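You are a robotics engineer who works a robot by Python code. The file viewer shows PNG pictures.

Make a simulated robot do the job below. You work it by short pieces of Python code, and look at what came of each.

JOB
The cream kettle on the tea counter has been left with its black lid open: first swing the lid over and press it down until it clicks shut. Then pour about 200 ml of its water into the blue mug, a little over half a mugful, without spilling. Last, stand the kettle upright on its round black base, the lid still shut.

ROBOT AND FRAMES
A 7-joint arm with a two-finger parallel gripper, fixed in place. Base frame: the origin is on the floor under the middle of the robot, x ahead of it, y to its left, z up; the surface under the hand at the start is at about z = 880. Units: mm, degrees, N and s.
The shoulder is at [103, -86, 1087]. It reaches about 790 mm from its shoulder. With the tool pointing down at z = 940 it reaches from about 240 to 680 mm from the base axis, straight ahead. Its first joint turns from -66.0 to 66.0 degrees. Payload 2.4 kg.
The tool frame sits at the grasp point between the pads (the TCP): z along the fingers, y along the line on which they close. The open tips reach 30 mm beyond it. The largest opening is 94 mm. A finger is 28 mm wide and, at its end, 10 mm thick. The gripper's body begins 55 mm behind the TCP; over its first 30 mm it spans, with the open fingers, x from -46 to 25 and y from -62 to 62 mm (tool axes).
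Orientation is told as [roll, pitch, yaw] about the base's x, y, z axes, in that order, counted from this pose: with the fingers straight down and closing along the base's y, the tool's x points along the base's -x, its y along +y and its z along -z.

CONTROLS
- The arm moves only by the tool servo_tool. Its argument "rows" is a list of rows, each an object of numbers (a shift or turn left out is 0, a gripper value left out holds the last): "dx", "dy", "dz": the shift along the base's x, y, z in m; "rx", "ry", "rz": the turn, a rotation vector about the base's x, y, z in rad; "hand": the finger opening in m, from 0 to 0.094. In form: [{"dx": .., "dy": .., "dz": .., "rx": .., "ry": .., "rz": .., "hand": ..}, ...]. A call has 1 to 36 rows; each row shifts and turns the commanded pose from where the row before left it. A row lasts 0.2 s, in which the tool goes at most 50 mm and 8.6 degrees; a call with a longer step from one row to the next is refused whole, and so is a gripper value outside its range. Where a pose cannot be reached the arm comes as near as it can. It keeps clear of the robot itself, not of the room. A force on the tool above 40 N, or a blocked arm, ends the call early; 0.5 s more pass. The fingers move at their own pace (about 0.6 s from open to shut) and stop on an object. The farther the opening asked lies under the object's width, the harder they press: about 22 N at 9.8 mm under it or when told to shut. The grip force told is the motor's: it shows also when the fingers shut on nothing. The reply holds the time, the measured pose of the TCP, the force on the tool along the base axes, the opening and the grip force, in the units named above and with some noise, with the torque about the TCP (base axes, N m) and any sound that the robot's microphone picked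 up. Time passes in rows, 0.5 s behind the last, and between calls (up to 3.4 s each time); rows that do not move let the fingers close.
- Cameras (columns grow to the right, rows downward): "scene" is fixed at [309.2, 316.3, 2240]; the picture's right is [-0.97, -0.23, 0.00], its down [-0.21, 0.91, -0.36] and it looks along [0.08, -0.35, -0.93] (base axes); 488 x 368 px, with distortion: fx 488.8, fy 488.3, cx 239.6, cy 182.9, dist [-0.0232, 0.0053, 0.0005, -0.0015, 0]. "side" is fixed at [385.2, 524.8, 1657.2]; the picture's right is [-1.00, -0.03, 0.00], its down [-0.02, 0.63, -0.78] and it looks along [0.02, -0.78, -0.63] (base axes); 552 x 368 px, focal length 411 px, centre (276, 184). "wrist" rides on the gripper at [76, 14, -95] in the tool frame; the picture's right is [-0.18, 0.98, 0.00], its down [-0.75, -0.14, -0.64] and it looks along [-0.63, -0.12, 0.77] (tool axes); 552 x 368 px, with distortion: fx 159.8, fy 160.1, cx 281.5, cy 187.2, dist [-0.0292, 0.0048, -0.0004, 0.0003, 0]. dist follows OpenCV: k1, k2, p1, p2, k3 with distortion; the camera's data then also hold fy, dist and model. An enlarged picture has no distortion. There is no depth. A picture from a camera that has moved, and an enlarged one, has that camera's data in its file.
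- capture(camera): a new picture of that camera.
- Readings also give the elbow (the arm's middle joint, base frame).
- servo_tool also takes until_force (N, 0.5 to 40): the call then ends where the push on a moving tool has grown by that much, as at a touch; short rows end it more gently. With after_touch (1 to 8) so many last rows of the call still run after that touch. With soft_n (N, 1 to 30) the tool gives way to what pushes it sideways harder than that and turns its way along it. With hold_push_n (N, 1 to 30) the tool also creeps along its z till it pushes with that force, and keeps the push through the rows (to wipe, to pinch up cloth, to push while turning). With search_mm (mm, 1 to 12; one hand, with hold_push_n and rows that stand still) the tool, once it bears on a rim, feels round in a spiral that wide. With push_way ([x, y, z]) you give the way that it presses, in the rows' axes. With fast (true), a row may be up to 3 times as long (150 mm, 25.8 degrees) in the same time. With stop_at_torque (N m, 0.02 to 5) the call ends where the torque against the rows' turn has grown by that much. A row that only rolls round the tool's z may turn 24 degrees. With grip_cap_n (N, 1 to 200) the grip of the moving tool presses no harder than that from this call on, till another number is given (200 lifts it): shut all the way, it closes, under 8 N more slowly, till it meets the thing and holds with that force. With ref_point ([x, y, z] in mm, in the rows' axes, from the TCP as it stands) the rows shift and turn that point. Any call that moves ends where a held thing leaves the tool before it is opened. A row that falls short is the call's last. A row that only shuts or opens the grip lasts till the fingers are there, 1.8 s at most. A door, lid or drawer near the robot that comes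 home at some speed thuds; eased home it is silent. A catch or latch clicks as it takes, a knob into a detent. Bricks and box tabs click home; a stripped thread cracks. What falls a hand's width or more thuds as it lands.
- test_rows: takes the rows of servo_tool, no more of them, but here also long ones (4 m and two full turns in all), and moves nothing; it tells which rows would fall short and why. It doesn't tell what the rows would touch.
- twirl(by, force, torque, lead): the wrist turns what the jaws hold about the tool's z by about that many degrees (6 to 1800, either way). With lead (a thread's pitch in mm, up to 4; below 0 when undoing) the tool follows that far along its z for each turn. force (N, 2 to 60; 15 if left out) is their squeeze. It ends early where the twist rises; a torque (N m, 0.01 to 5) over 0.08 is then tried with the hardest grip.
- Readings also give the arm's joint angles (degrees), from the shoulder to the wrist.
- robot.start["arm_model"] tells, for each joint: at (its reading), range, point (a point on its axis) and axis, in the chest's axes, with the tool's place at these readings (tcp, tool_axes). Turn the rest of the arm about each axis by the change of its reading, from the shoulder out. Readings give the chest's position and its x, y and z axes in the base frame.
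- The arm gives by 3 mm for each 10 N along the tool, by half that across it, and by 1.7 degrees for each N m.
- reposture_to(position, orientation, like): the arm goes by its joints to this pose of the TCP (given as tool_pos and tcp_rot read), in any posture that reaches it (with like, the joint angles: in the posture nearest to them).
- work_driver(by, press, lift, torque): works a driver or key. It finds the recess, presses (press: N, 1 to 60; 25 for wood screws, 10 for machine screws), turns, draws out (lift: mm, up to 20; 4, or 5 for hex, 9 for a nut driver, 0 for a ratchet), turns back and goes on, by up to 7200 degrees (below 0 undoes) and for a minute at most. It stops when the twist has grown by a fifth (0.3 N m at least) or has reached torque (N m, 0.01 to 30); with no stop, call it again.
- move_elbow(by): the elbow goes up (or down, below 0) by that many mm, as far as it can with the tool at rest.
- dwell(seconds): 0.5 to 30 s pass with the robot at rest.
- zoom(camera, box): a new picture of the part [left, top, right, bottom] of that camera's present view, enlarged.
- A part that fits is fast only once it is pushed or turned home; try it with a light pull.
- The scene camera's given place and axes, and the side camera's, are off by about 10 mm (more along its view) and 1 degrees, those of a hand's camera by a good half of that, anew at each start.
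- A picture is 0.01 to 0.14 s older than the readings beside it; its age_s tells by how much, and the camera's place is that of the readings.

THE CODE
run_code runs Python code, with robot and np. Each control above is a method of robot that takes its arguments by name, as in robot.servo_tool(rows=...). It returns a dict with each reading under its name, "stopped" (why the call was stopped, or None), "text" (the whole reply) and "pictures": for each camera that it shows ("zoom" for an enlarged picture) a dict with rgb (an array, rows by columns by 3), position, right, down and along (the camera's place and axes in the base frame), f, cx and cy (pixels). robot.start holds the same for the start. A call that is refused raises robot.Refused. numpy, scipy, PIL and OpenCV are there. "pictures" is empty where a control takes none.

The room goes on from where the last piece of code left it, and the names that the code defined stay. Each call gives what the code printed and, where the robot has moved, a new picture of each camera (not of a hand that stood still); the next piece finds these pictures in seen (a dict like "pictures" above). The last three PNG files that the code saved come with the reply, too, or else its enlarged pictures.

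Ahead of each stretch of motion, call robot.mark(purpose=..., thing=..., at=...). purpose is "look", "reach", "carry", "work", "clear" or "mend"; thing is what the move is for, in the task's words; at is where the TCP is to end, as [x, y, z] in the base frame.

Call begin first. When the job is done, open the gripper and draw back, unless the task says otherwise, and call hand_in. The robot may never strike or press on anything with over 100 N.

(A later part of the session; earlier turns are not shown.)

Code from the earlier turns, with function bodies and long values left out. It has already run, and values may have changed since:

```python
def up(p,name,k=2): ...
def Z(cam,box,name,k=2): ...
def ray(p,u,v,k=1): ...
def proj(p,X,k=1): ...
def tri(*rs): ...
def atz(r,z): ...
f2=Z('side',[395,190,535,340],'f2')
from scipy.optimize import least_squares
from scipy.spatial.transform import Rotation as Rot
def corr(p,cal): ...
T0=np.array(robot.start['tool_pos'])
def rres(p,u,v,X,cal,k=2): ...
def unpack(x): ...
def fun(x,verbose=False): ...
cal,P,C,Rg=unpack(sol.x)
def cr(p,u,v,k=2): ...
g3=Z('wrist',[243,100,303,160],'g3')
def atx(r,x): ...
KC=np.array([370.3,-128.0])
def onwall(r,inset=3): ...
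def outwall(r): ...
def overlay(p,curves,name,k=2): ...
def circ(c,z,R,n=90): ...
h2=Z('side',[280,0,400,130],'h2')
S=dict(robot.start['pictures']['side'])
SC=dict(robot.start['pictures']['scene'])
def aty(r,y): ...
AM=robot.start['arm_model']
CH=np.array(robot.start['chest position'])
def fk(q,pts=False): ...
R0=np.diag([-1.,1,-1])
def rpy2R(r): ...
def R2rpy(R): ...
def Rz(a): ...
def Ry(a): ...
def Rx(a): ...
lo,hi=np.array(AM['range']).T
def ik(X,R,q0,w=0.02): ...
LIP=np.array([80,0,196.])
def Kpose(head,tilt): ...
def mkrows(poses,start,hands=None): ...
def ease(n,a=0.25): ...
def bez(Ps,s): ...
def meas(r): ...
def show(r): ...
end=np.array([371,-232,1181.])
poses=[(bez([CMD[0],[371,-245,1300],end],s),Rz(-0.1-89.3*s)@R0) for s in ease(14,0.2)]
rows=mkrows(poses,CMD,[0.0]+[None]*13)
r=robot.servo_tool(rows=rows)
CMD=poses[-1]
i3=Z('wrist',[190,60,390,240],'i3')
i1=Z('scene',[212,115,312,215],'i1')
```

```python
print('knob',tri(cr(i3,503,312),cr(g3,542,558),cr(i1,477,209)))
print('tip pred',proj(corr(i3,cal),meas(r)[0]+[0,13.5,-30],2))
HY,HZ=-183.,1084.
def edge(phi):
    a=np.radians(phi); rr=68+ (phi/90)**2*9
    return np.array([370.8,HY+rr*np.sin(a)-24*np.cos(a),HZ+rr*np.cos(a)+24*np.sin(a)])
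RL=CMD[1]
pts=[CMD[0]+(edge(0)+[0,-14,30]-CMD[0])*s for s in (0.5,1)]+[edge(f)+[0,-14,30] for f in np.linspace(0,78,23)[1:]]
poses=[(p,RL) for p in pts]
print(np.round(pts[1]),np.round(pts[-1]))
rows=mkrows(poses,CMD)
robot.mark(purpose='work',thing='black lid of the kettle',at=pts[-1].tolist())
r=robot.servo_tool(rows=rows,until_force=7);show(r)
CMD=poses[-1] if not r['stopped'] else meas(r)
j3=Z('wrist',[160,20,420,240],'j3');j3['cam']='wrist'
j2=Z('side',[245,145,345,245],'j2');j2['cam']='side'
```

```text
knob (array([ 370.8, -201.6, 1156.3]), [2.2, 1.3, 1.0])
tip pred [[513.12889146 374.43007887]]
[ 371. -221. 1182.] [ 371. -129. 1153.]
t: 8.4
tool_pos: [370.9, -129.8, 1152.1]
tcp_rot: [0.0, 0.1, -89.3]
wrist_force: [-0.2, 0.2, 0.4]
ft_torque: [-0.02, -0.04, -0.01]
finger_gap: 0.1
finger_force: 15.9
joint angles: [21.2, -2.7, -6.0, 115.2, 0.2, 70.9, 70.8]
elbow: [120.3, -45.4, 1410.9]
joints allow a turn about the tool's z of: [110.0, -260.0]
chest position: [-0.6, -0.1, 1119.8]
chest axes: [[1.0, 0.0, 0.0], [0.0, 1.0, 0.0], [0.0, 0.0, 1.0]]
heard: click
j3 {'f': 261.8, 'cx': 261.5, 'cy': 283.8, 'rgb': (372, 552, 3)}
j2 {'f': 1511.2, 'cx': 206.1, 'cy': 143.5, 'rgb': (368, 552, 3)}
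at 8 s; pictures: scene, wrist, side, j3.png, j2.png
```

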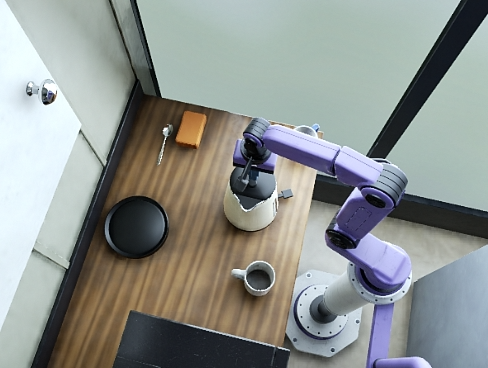

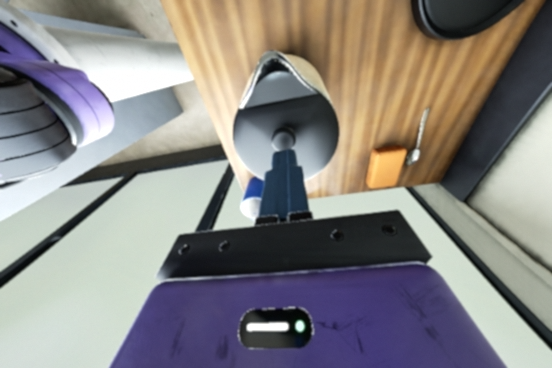

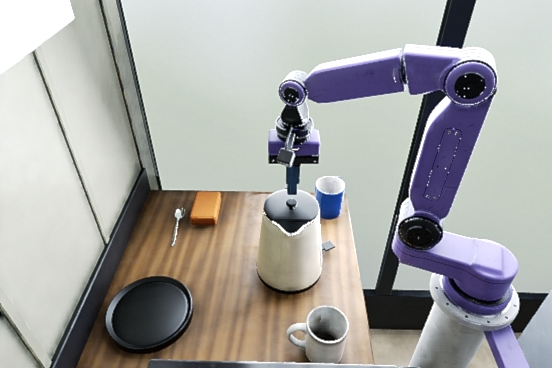

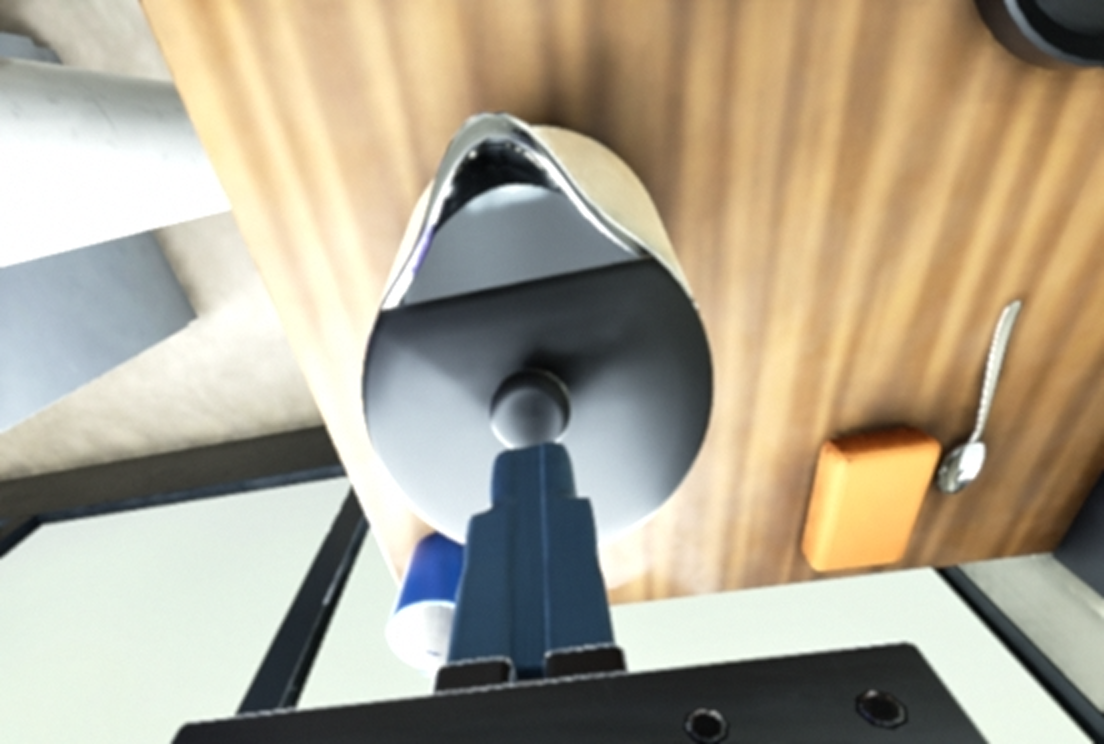

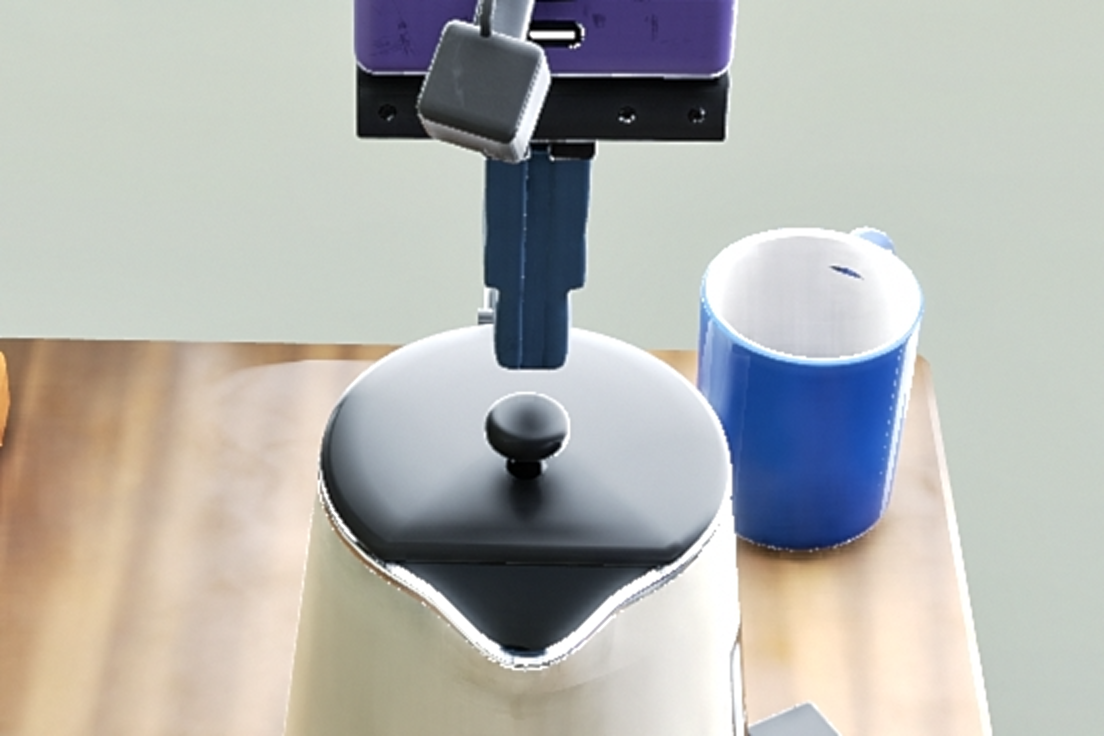

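```python
kn=tri(cr(j3,530,410),cr(j2,528,427));print('knob',kn)
print('corners',tri(cr(j3,652,257),cr(j2,386,562)),tri(cr(j3,382,309),cr(j2,671,564)))
kn=kn[0]
p1=np.array([kn[0],kn[1]-2,kn[2]+6+30+5])
pts=[CMD[0]+(p1-CMD[0])*s for s in (0.33,0.67,1)]+[p1-[0,0,2*i] for i in range(1,9)]
print(np.round(pts))
poses=[(p,RL) for p in pts]
robot.mark(purpose='work',thing='black lid of the kettle',at=(p1-[0,0,8]).tolist())
r=robot.servo_tool(rows=mkrows(poses,CMD),until_force=12);show(r)
CMD=poses[-1] if not r['stopped'] else meas(r)
k3=Z('wrist',[160,20,420,240],'k3');k3['cam']='wrist'
k2=Z('side',[245,145,345,245],'k2');k2['cam']='side'
```

```text
knob (array([ 370.7, -117.6, 1098.3]), [0.6, 0.6])
corners (array([ 410.6,  -88.4, 1073.2]), [1.4, 1.4]) (array([ 329.9,  -88.4, 1074. ]), [0.4, 0.4])
[[ 371. -126. 1148.]
 [ 371. -123. 1144.]
 [ 371. -120. 1139.]
 [ 371. -120. 1137.]
 [ 371. -120. 1135.]
 [ 371. -120. 1133.]
 [ 371. -120. 1131.]
 [ 371. -120. 1129.]
 [ 371. -120. 1127.]
 [ 371. -120. 1125.]
 [ 371. -120. 1123.]]
t: 10.5
tool_pos: [369.1, -121.3, 1136.5]
tcp_rot: [-0.1, 0.2, -89.3]
wrist_force: [0.3, -1.2, 0.2]
ft_torque: [-0.02, 0.01, 0.01]
finger_gap: 0.1
finger_force: 16.1
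joint angles: [20.0, -2.8, -5.7, 118.1, 0.2, 67.7, 72.0]
elbow: [123.9, -44.3, 1413.0]
joints allow a turn about the tool's z of: [110.0, -260.0]
chest position: [-0.6, -0.1, 1119.8]
chest axes: [[1.0, 0.0, 0.0], [0.0, 1.0, 0.0], [0.0, 0.0, 1.0]]
stopped in row 7: the force on the tool changed by as much as was asked; the commanded pose now lies on the row's line, as far along as the tool got
k3 {'f': 261.8, 'cx': 261.5, 'cy': 283.8, 'rgb': (372, 552, 3)}
k2 {'f': 1511.2, 'cx': 206.1, 'cy': 143.5, 'rgb': (368, 552, 3)}
at 10 s; pictures: scene, wrist, side, k3.png, k2.png
```

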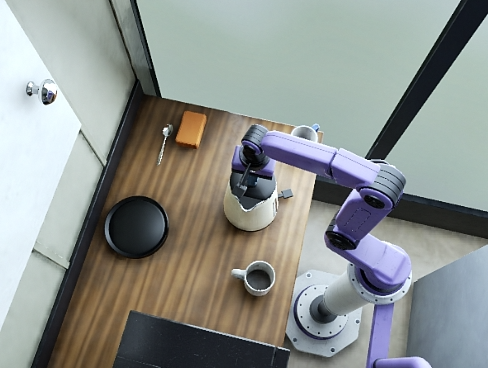

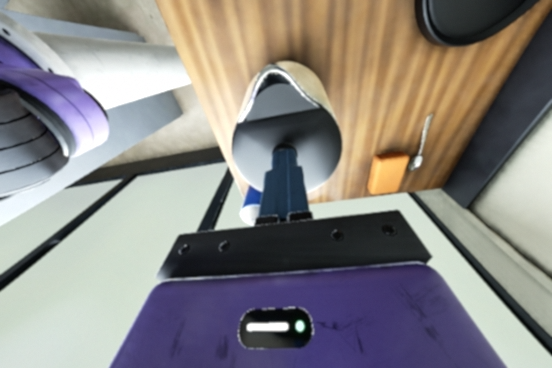

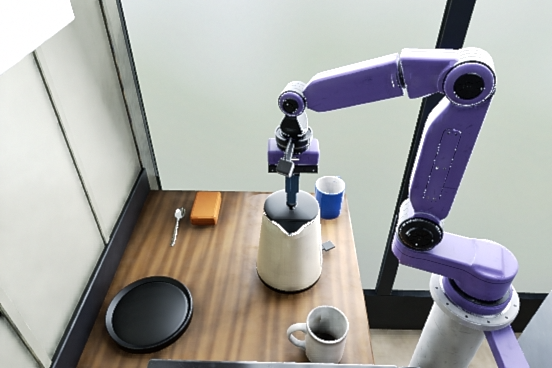

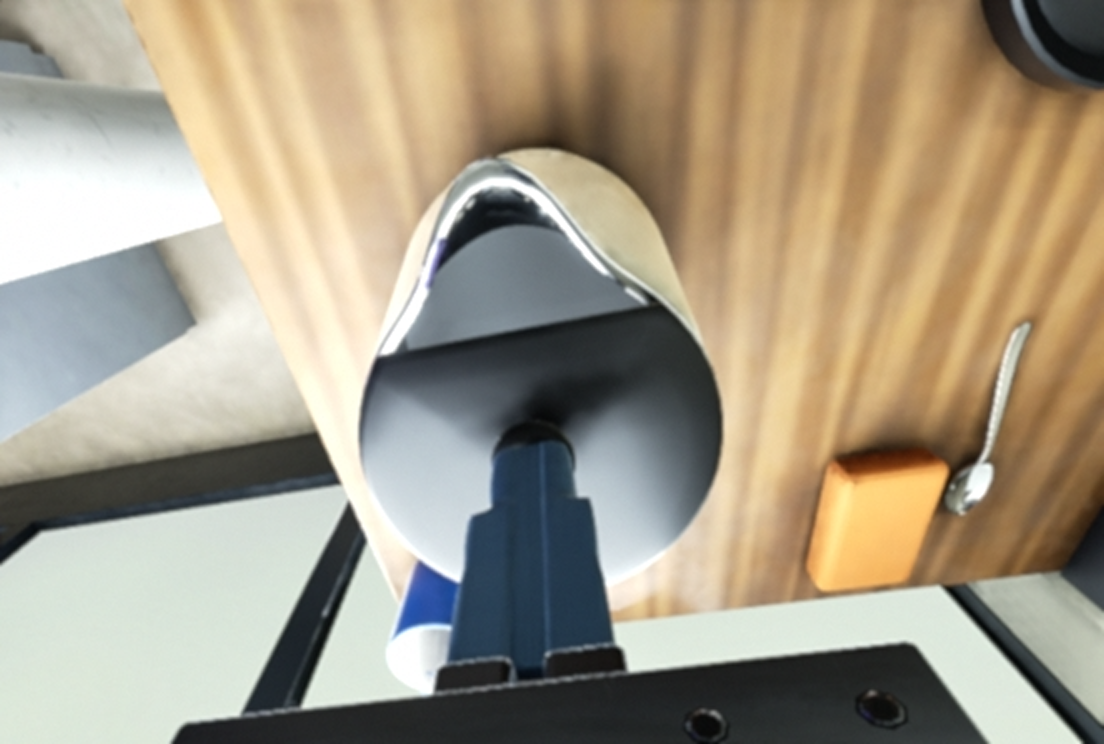

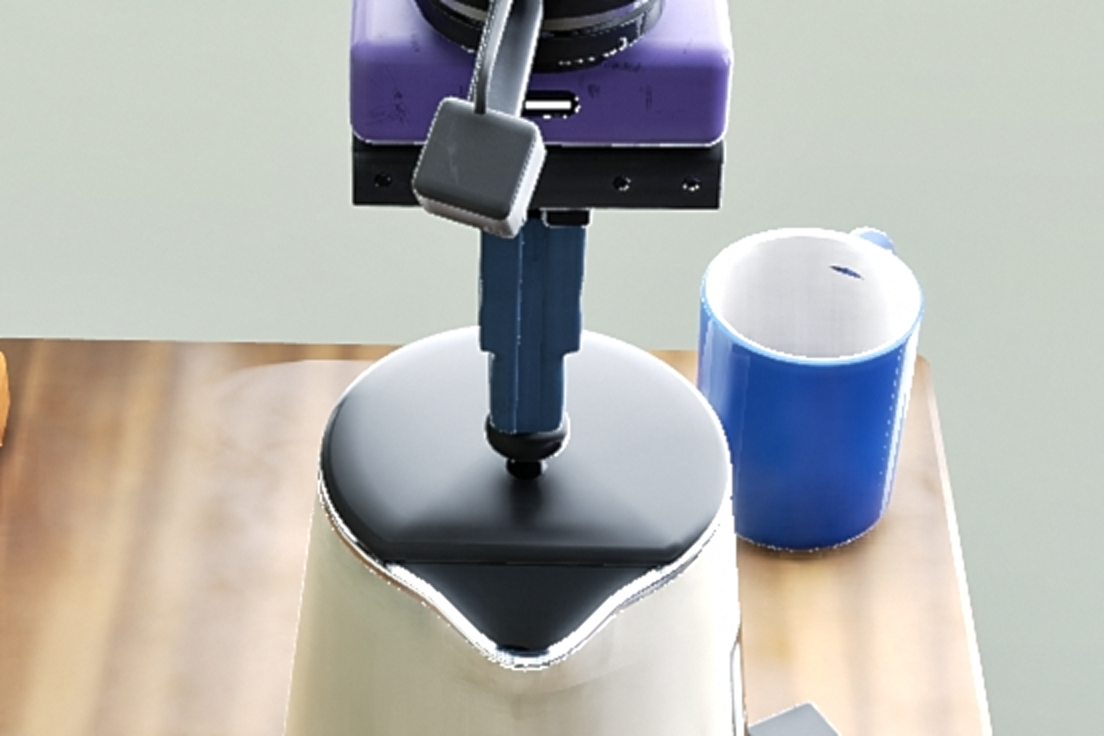

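```python
CMD=(np.array([370.3,-120.3,1136.8]),RL)
LEAN=5
RG=Kpose(90.6,0)@Ry(-LEAN)@Rz(180)@R0
end=np.array([371.3,-256,1112.])
from scipy.spatial.transform import Slerp
def sl(Ra,Rb,s): return Rot.from_rotvec(Rot.from_matrix(Rb@Ra.T).as_rotvec()*s).as_matrix()@Ra
poses=[(bez([CMD[0],CMD[0]+[0,-5,25],[371.3,-258,1165],end],s),sl(RL,RG,s)) for s in ease(9,0.25)]
robot.mark(purpose='reach',thing='handle of the cream kettle',at=[371.3,-248,1022])
r=robot.servo_tool(rows=mkrows(poses,CMD,[None,None,0.056]+[None]*6));show(r);CMD=poses[-1]
l3=Z('wrist',[200,60,370,220],'l3');l3['cam']='wrist'
l2=Z('side',[255,140,335,220],'l2');l2['cam']='side'
l1=Z('scene',[222,110,302,190],'l1');l1['cam']='scene'
```

```text
t: 12.6
tool_pos: [370.9, -255.8, 1110.7]
tcp_rot: [0.1, 4.8, -89.1]
wrist_force: [0.1, 1.0, -0.9]
ft_torque: [-0.03, 0.01, 0.03]
finger_gap: 55.7
finger_force: 0.0
joint angles: [34.7, 2.2, 9.4, 106.7, 4.1, 66.9, 50.6]
elbow: [168.5, -120.0, 1403.2]
joints allow a turn about the tool's z of: [130.0, -230.0]
chest position: [-0.6, -0.1, 1119.8]
chest axes: [[1.0, 0.0, 0.0], [0.0, 1.0, 0.0], [0.0, 0.0, 1.0]]
l3 {'f': 365.1, 'cx': 267.8, 'cy': 296.6, 'rgb': (372, 552, 3)}
l2 {'f': 1889.0, 'cx': 188.6, 'cy': 202.4, 'rgb': (368, 552, 3)}
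l1 {'f': 2268.3, 'cx': 139.6, 'cy': 339.3, 'rgb': (372, 488, 3)}
at 13 s; pictures: scene, wrist, side, l3.png, l2.png, l1.png
```

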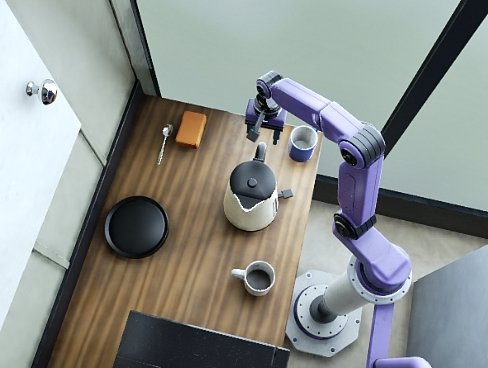

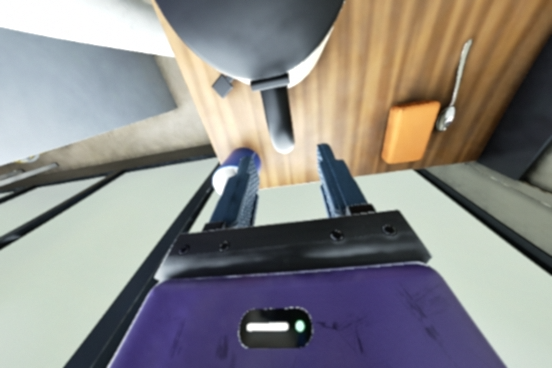

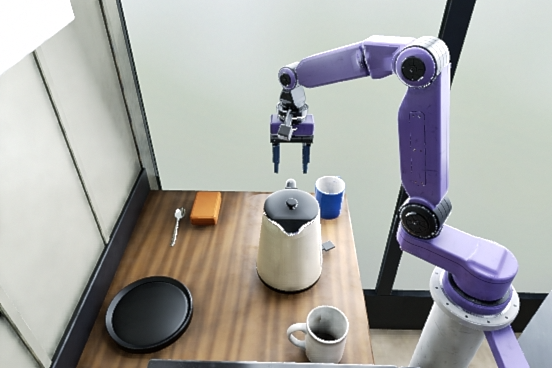

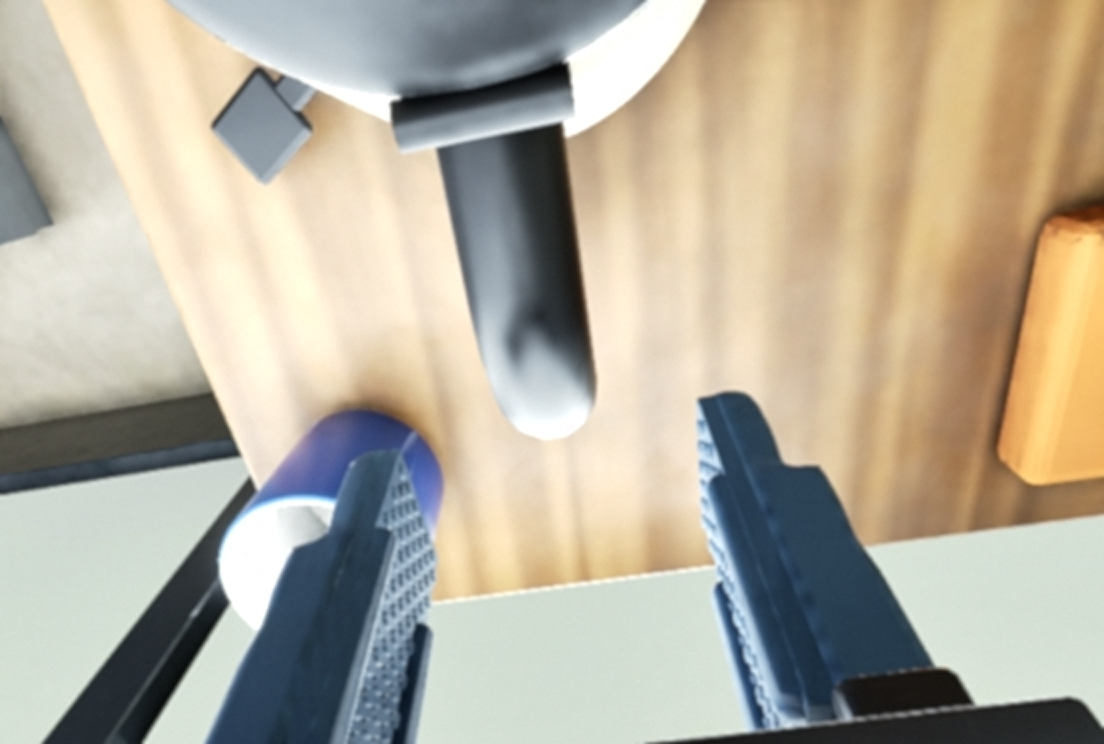

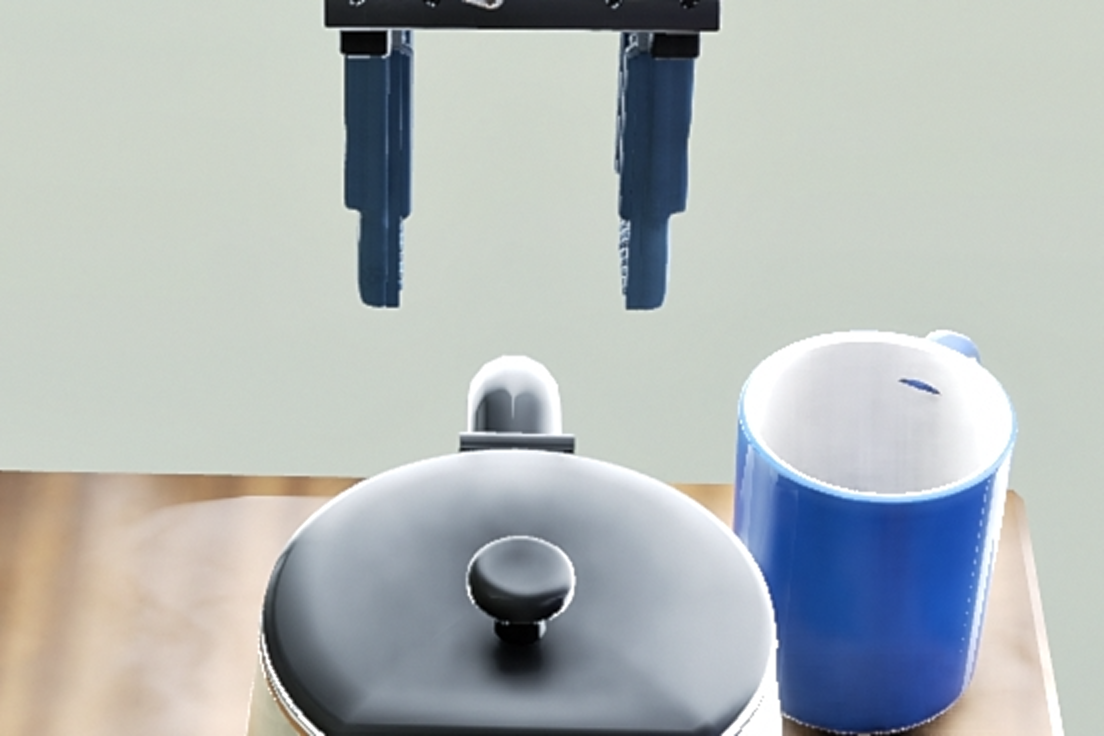

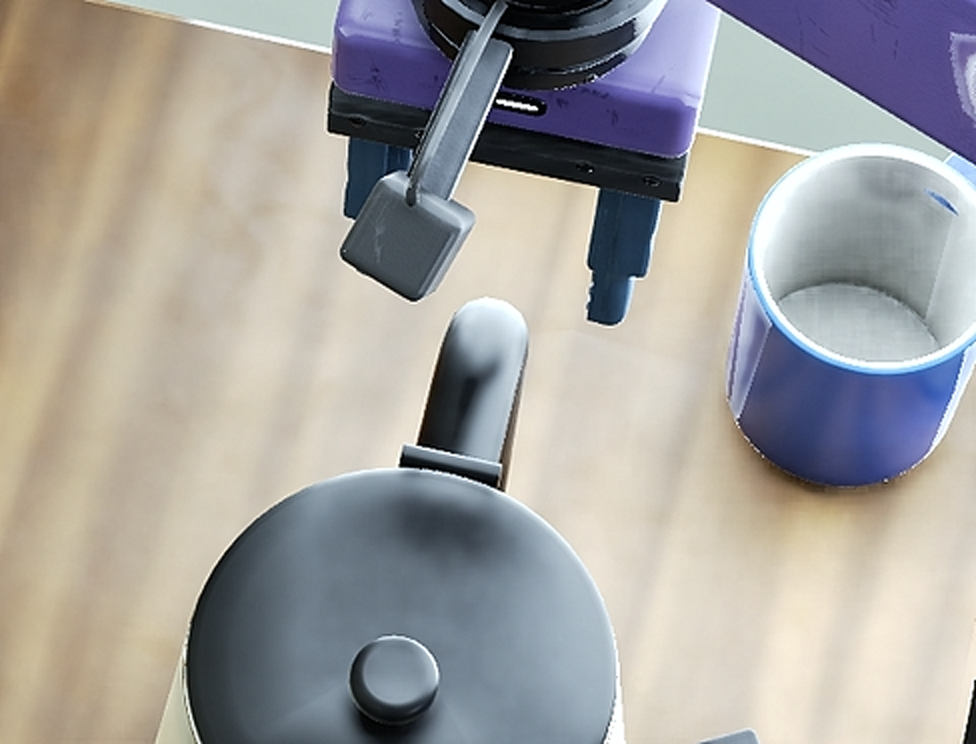

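```python
SIL=[(g3,[(595,386),(500,408),(400,420),(320,407),(280,365),(269,320),(280,280),(300,225),(322,165),(360,133),(430,102),(500,80),(570,62),(577,250),(490,267),(410,280),(402,260),(407,226),(450,207),(510,188),(565,175)]),
(l3,[(438,150),(462,280),(495,400),(520,432),(550,440),(585,425),(596,390),(582,260),(563,127)]),
(l2,[(468,430),(469,390),(485,364),(514,355),(545,366),(559,390),(561,430)]),
(l1,[(419,445),(433,370),(452,315),(487,297),(520,312),(528,340)])]
RAYS=[cr(p,u,v) for p,l in SIL for u,v in l]
def cl(x):
    x0,a,b,z0,y1,z1,y2,z2,z3,c1_,c2_=x
    A=np.array([-190,z0]);B=np.array([y1,z1]);Cc=np.array([y2,z2]);D=np.array([-203,z3])
    u=lambda v:v/np.linalg.norm(v)
    s=np.linspace(0,1,40)
    b0,b1_=B+u(A-B)*c1_,B+u(Cc-B)*c1_; c0,cc1=Cc+u(B-Cc)*c2_,Cc+u(D-Cc)*c2_
    pts=[bez(Q,t) for Q in ([A,b0],[b0,B,b1_],[b1_,c0],[c0,Cc,cc1],[cc1,D]) for t in s]
    pts=np.array(pts); return np.c_[x0+0*pts[:,0],pts]
def hf(x):
    c=cl(x);sc=np.array([x[2]/x[1],1,1]);r=[]
    for o,d in RAYS:
        d2=d*sc;d2/=np.linalg.norm(d2); r.append(np.linalg.norm(np.cross((c-o)*sc,d2),axis=1).min()-x[2])
    return np.r_[r,(x-hx0)/60]
hx0=np.array([371.3,11,11,1055,-248,1058,-255,930,918,20,20.])
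hs=least_squares(hf,hx0);print(hs.x.round(1),hs.fun.round(1))
print(cl(hs.x)[::10].round(1))
```

```text
[ 371.    11.5    9.9 1061.  -249.5 1056.2 -252.9  932.   918.6   20.7
   22.9] [-0.3  0.7  0.4 -0.3 -0.6 -0.2 -0.2  0.2  0.6 -0.6 -0.5 -0.1 -0.2  0.2
 -0.1 -0.   0.7 -0.4 -0.2 -0.4 -0.  -0.3  0.6  0.3  0.9  1.5  1.3 -0.2
  0.  -0.6 -0.1 -0.2 -0.5 -0.4 -0.2  0.3  0.5 -0.3  1.   0.2 -0.9 -1.
 -0.5 -0.   0.  -0.   0.1 -0.  -0.   0.   0.   0.   0.   0. ]
[[ 371.  -190.  1061. ]
 [ 371.  -200.  1060.2]
 [ 371.  -209.9 1059.4]
 [ 371.  -219.9 1058.6]
 [ 371.  -228.9 1057.9]
 [ 371.  -238.1 1055.8]
 [ 371.  -244.7 1051.2]
 [ 371.  -248.7 1044.1]
 [ 371.  -250.  1035.5]
 [ 371.  -250.6 1014.9]
 [ 371.  -251.2  994.2]
 [ 371.  -251.7  973.5]
 [ 371.  -252.2  954.9]
 [ 371.  -251.1  944.3]
 [ 371.  -246.9  935.9]
 [ 371.  -239.7  929.7]
 [ 371.  -230.7  926. ]
 [ 371.  -223.6  924.1]
 [ 371.  -216.5  922.2]
 [ 371.  -209.4  920.3]]
at 13 s; pictures: none, as the robot has not moved
```

```python
c=robot.capture(camera='side');print(c.keys(),c['text'])
end=np.array([371.2,-247.5,1017.])
poses=[(CMD[0]+(end-CMD[0])*s,RG) for s in ease(7,0.3)]+[(end,RG)]*3
r=robot.servo_tool(rows=mkrows(poses,CMD));show(r);CMD=poses[-1]
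F0=np.array(r['wrist_force']);M0=np.array(r['ft_torque'])
if not r['stopped'] and np.linalg.norm(F0)<3:
    r=robot.servo_tool(rows=[{'hand':0.0}]);show(r)
m3=Z('wrist',[130,40,440,260],'m3');m3['cam']='wrist'
m2=Z('side',[235,140,365,305],'m2');m2['cam']='side'
m1=Z('scene',[202,115,322,240],'m1');m1['cam']='scene'
rg=r
```

```text
dict_keys(['stopped', 'text', 'taken', 'pictures']) taken
t: 14.7
tool_pos: [371.3, -247.6, 1014.9]
tcp_rot: [0.1, 4.7, -89.1]
wrist_force: [-0.3, 0.9, -0.8]
mean force: [0.32, -0.04, -0.29]
ft_torque: [0.02, -0.02, -0.01]
finger_gap: 55.7
finger_force: 0.1
joint angles: [33.6, 2.6, 18.1, 118.0, 5.2, 46.9, 49.4]
elbow: [201.3, -142.9, 1390.5]
joints allow a turn about the tool's z of: [130.0, -230.0]
chest position: [-0.6, -0.1, 1119.8]
chest axes: [[1.0, 0.0, 0.0], [0.0, 1.0, 0.0], [0.0, 0.0, 1.0]]
t: 15.7
tool_pos: [371.2, -248.0, 1015.0]
tcp_rot: [-0.1, 5.2, -89.2]
wrist_force: [0.8, -1.2, 0.0]
mean force: [0.06, -0.63, -0.08]
ft_torque: [0.01, -0.01, -0.01]
finger_gap: 28.3
finger_force: 22.0
joint angles: [33.7, 2.6, 18.3, 117.7, 5.5, 47.3, 49.0]
elbow: [203.8, -141.6, 1389.0]
joints allow a turn about the tool's z of: [130.0, -230.0]
chest position: [-0.6, -0.1, 1119.8]
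chest axes: [[1.0, 0.0, 0.0], [0.0, 1.0, 0.0], [0.0, 0.0, 1.0]]
m3 {'f': 261.6, 'cx': 270.1, 'cy': 249.5, 'rgb': (372, 552, 3)}
m2 {'f': 915.9, 'cx': 222.5, 'cy': 98.1, 'rgb': (368, 552, 3)}
m1 {'f': 1452.8, 'cx': 177.0, 'cy': 202.2, 'rgb': (372, 488, 3)}
at 16 s; pictures: scene, wrist, side, m3.png, m2.png, m1.png
```

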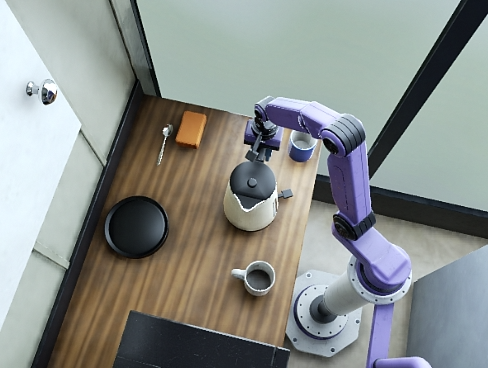

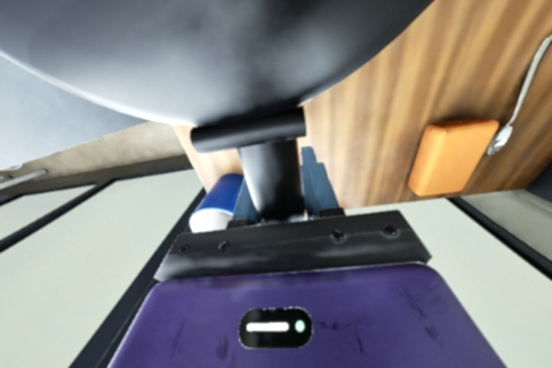

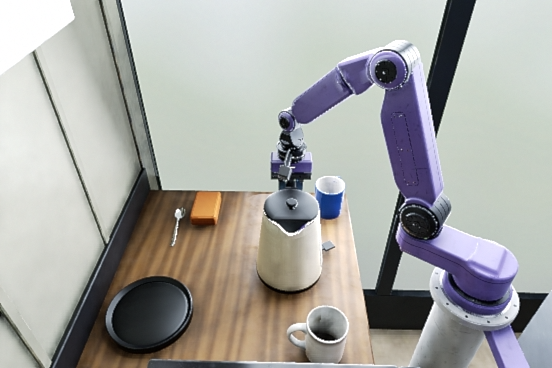

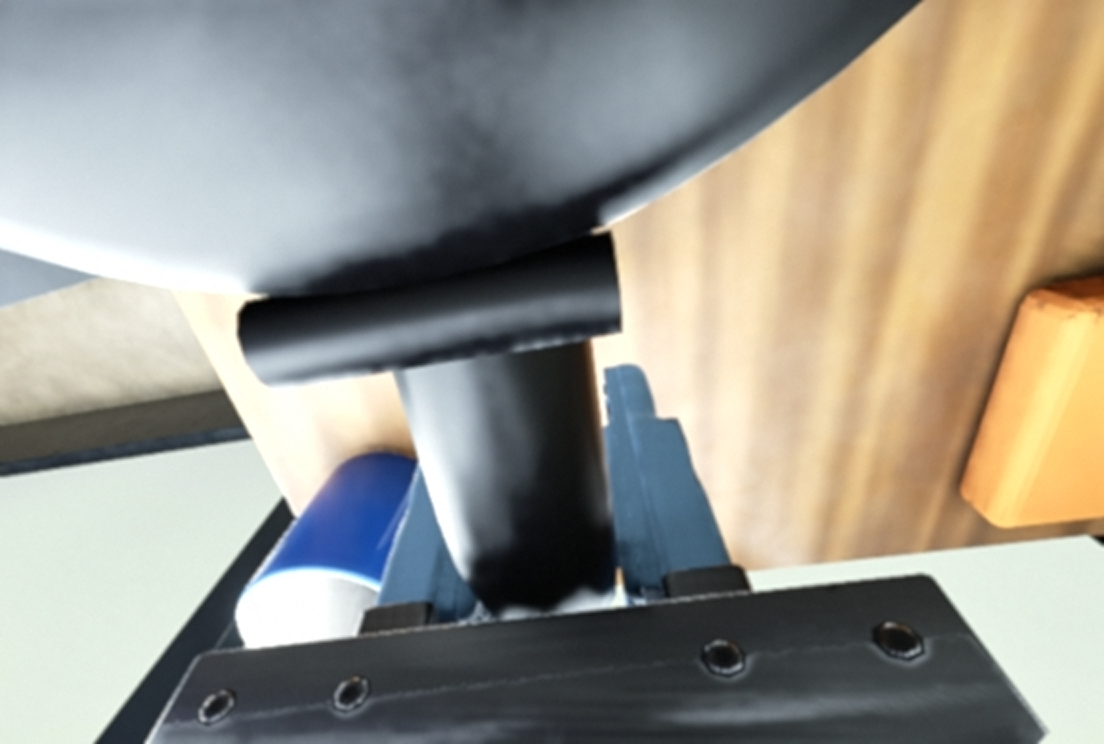

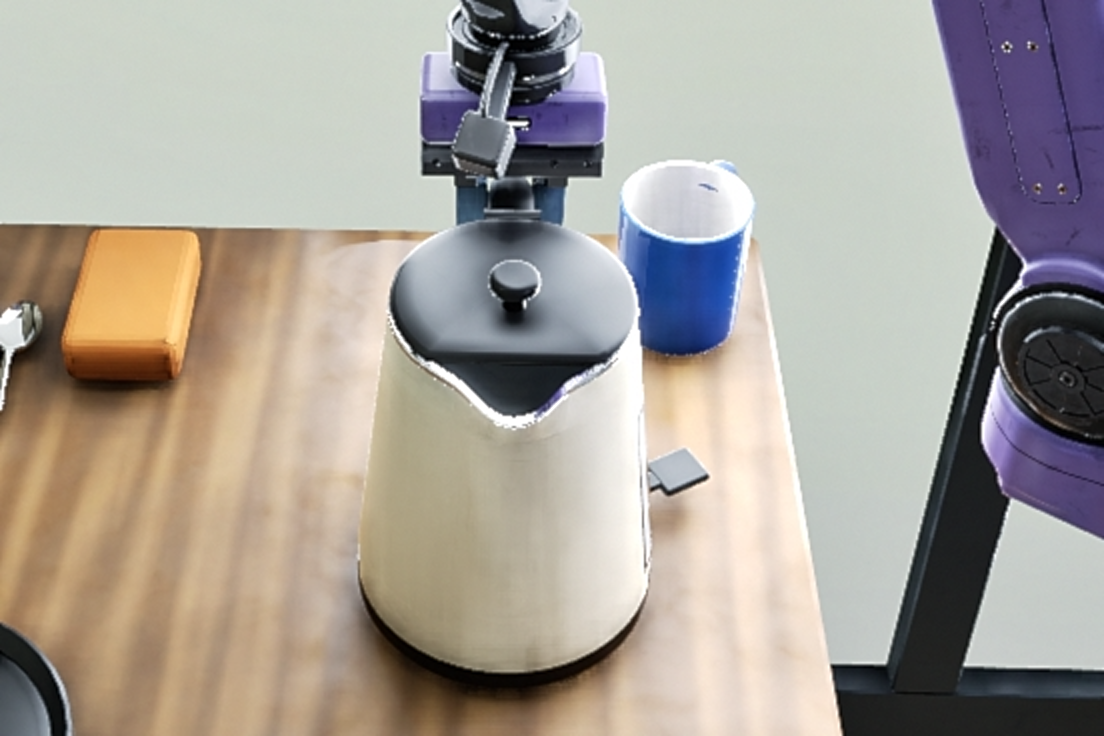

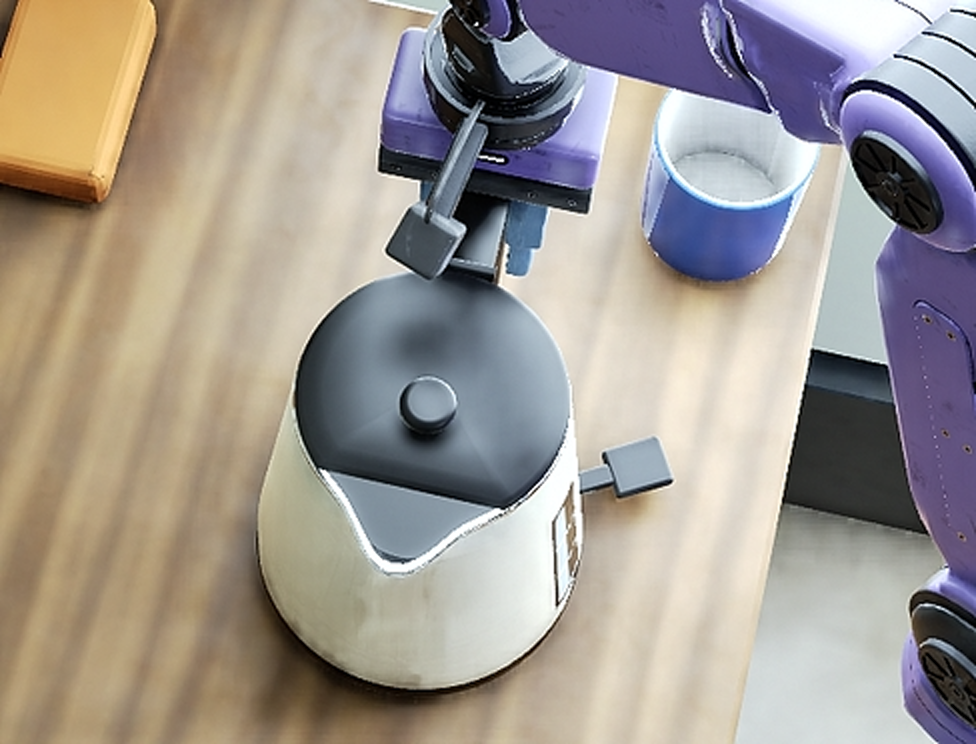

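```python
n3=Z('wrist',[225,135,345,230],'n3');n3['cam']='wrist'
n1=Z('scene',[240,125,290,175],'n1');n1['cam']='scene'
n2=Z('side',[265,160,320,205],'n2');n2['cam']='side'
```

```text
n3 {'f': 623.4, 'cx': 262.1, 'cy': 204.5, 'rgb': (372, 552, 3)}
n1 {'f': 3627.1, 'cx': 55.2, 'cy': 430.7, 'rgb': (372, 488, 3)}
n2 {'f': 3358.2, 'cx': 141.1, 'cy': 196.3, 'rgb': (368, 552, 3)}
at 16 s; pictures: n3.png, n1.png, n2.png
```

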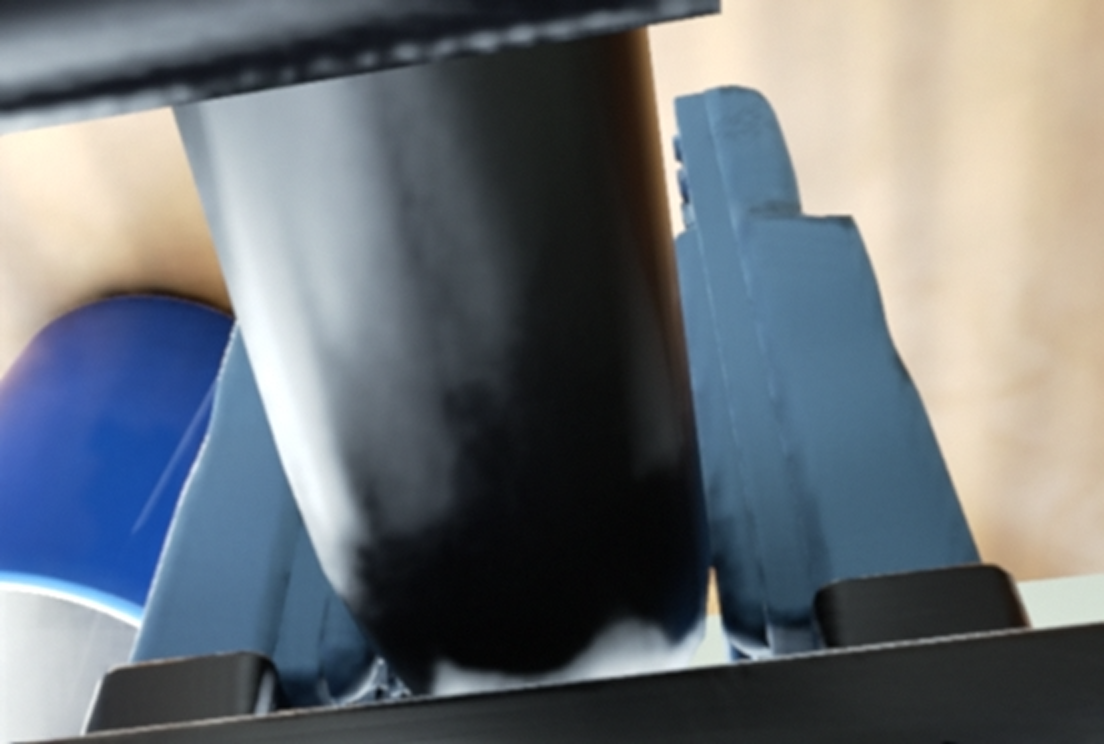

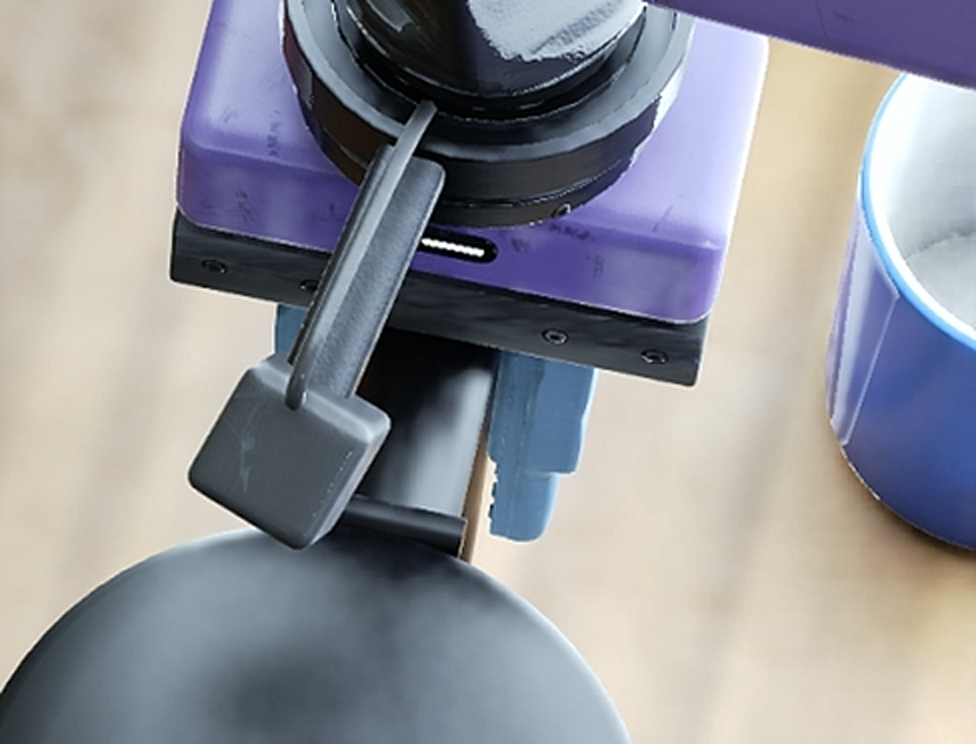

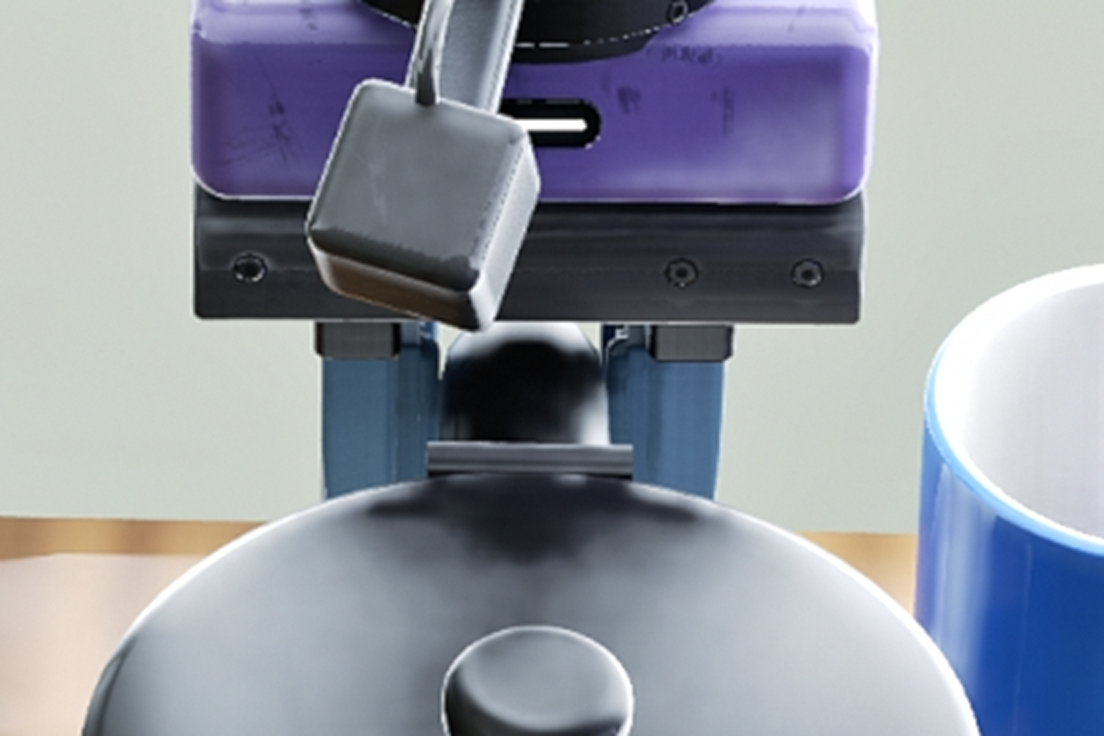

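```python
end=CMD[0]+[0,0,32]
R1=Rz(90.6)@Ry(-2)@Rz(-90.6)@RG
poses=[(CMD[0]+(end-CMD[0])*s,sl(RG,R1,s)) for s in ease(6,0.3)]+[(end,R1)]*4
robot.mark(purpose='carry',thing='cream kettle',at=[372,-248,1120])
r=robot.servo_tool(rows=mkrows(poses,CMD));show(r);CMD=poses[-1]
o3=Z('wrist',[130,40,440,260],'o3');o3['cam']='wrist'
o2=Z('side',[235,140,365,305],'o2');o2['cam']='side'
o1=Z('scene',[202,115,322,240],'o1');o1['cam']='scene'
```

```text
t: 17.8
tool_pos: [371.4, -248.4, 1047.1]
tcp_rot: [-0.1, 6.5, -89.0]
wrist_force: [0.0, 2.2, -8.8]
mean force: [-0.14, 1.47, -8.95]
ft_torque: [-0.17, -0.01, 0.01]
finger_gap: 28.4
finger_force: 22.2
joint angles: [34.0, 2.8, 14.9, 114.4, 6.3, 54.9, 48.4]
elbow: [194.3, -134.7, 1394.6]
joints allow a turn about the tool's z of: [130.0, -230.0]
chest position: [-0.5, -0.1, 1119.8]
chest axes: [[1.0, 0.0, -0.0001], [0.0, 1.0, 0.0], [0.0001, 0.0, 1.0]]
o3 {'f': 261.6, 'cx': 270.1, 'cy': 249.5, 'rgb': (372, 552, 3)}
o2 {'f': 915.9, 'cx': 222.5, 'cy': 98.1, 'rgb': (368, 552, 3)}
o1 {'f': 1452.8, 'cx': 177.0, 'cy': 202.2, 'rgb': (372, 488, 3)}
at 18 s; pictures: scene, wrist, side, o3.png, o2.png, o1.png
```

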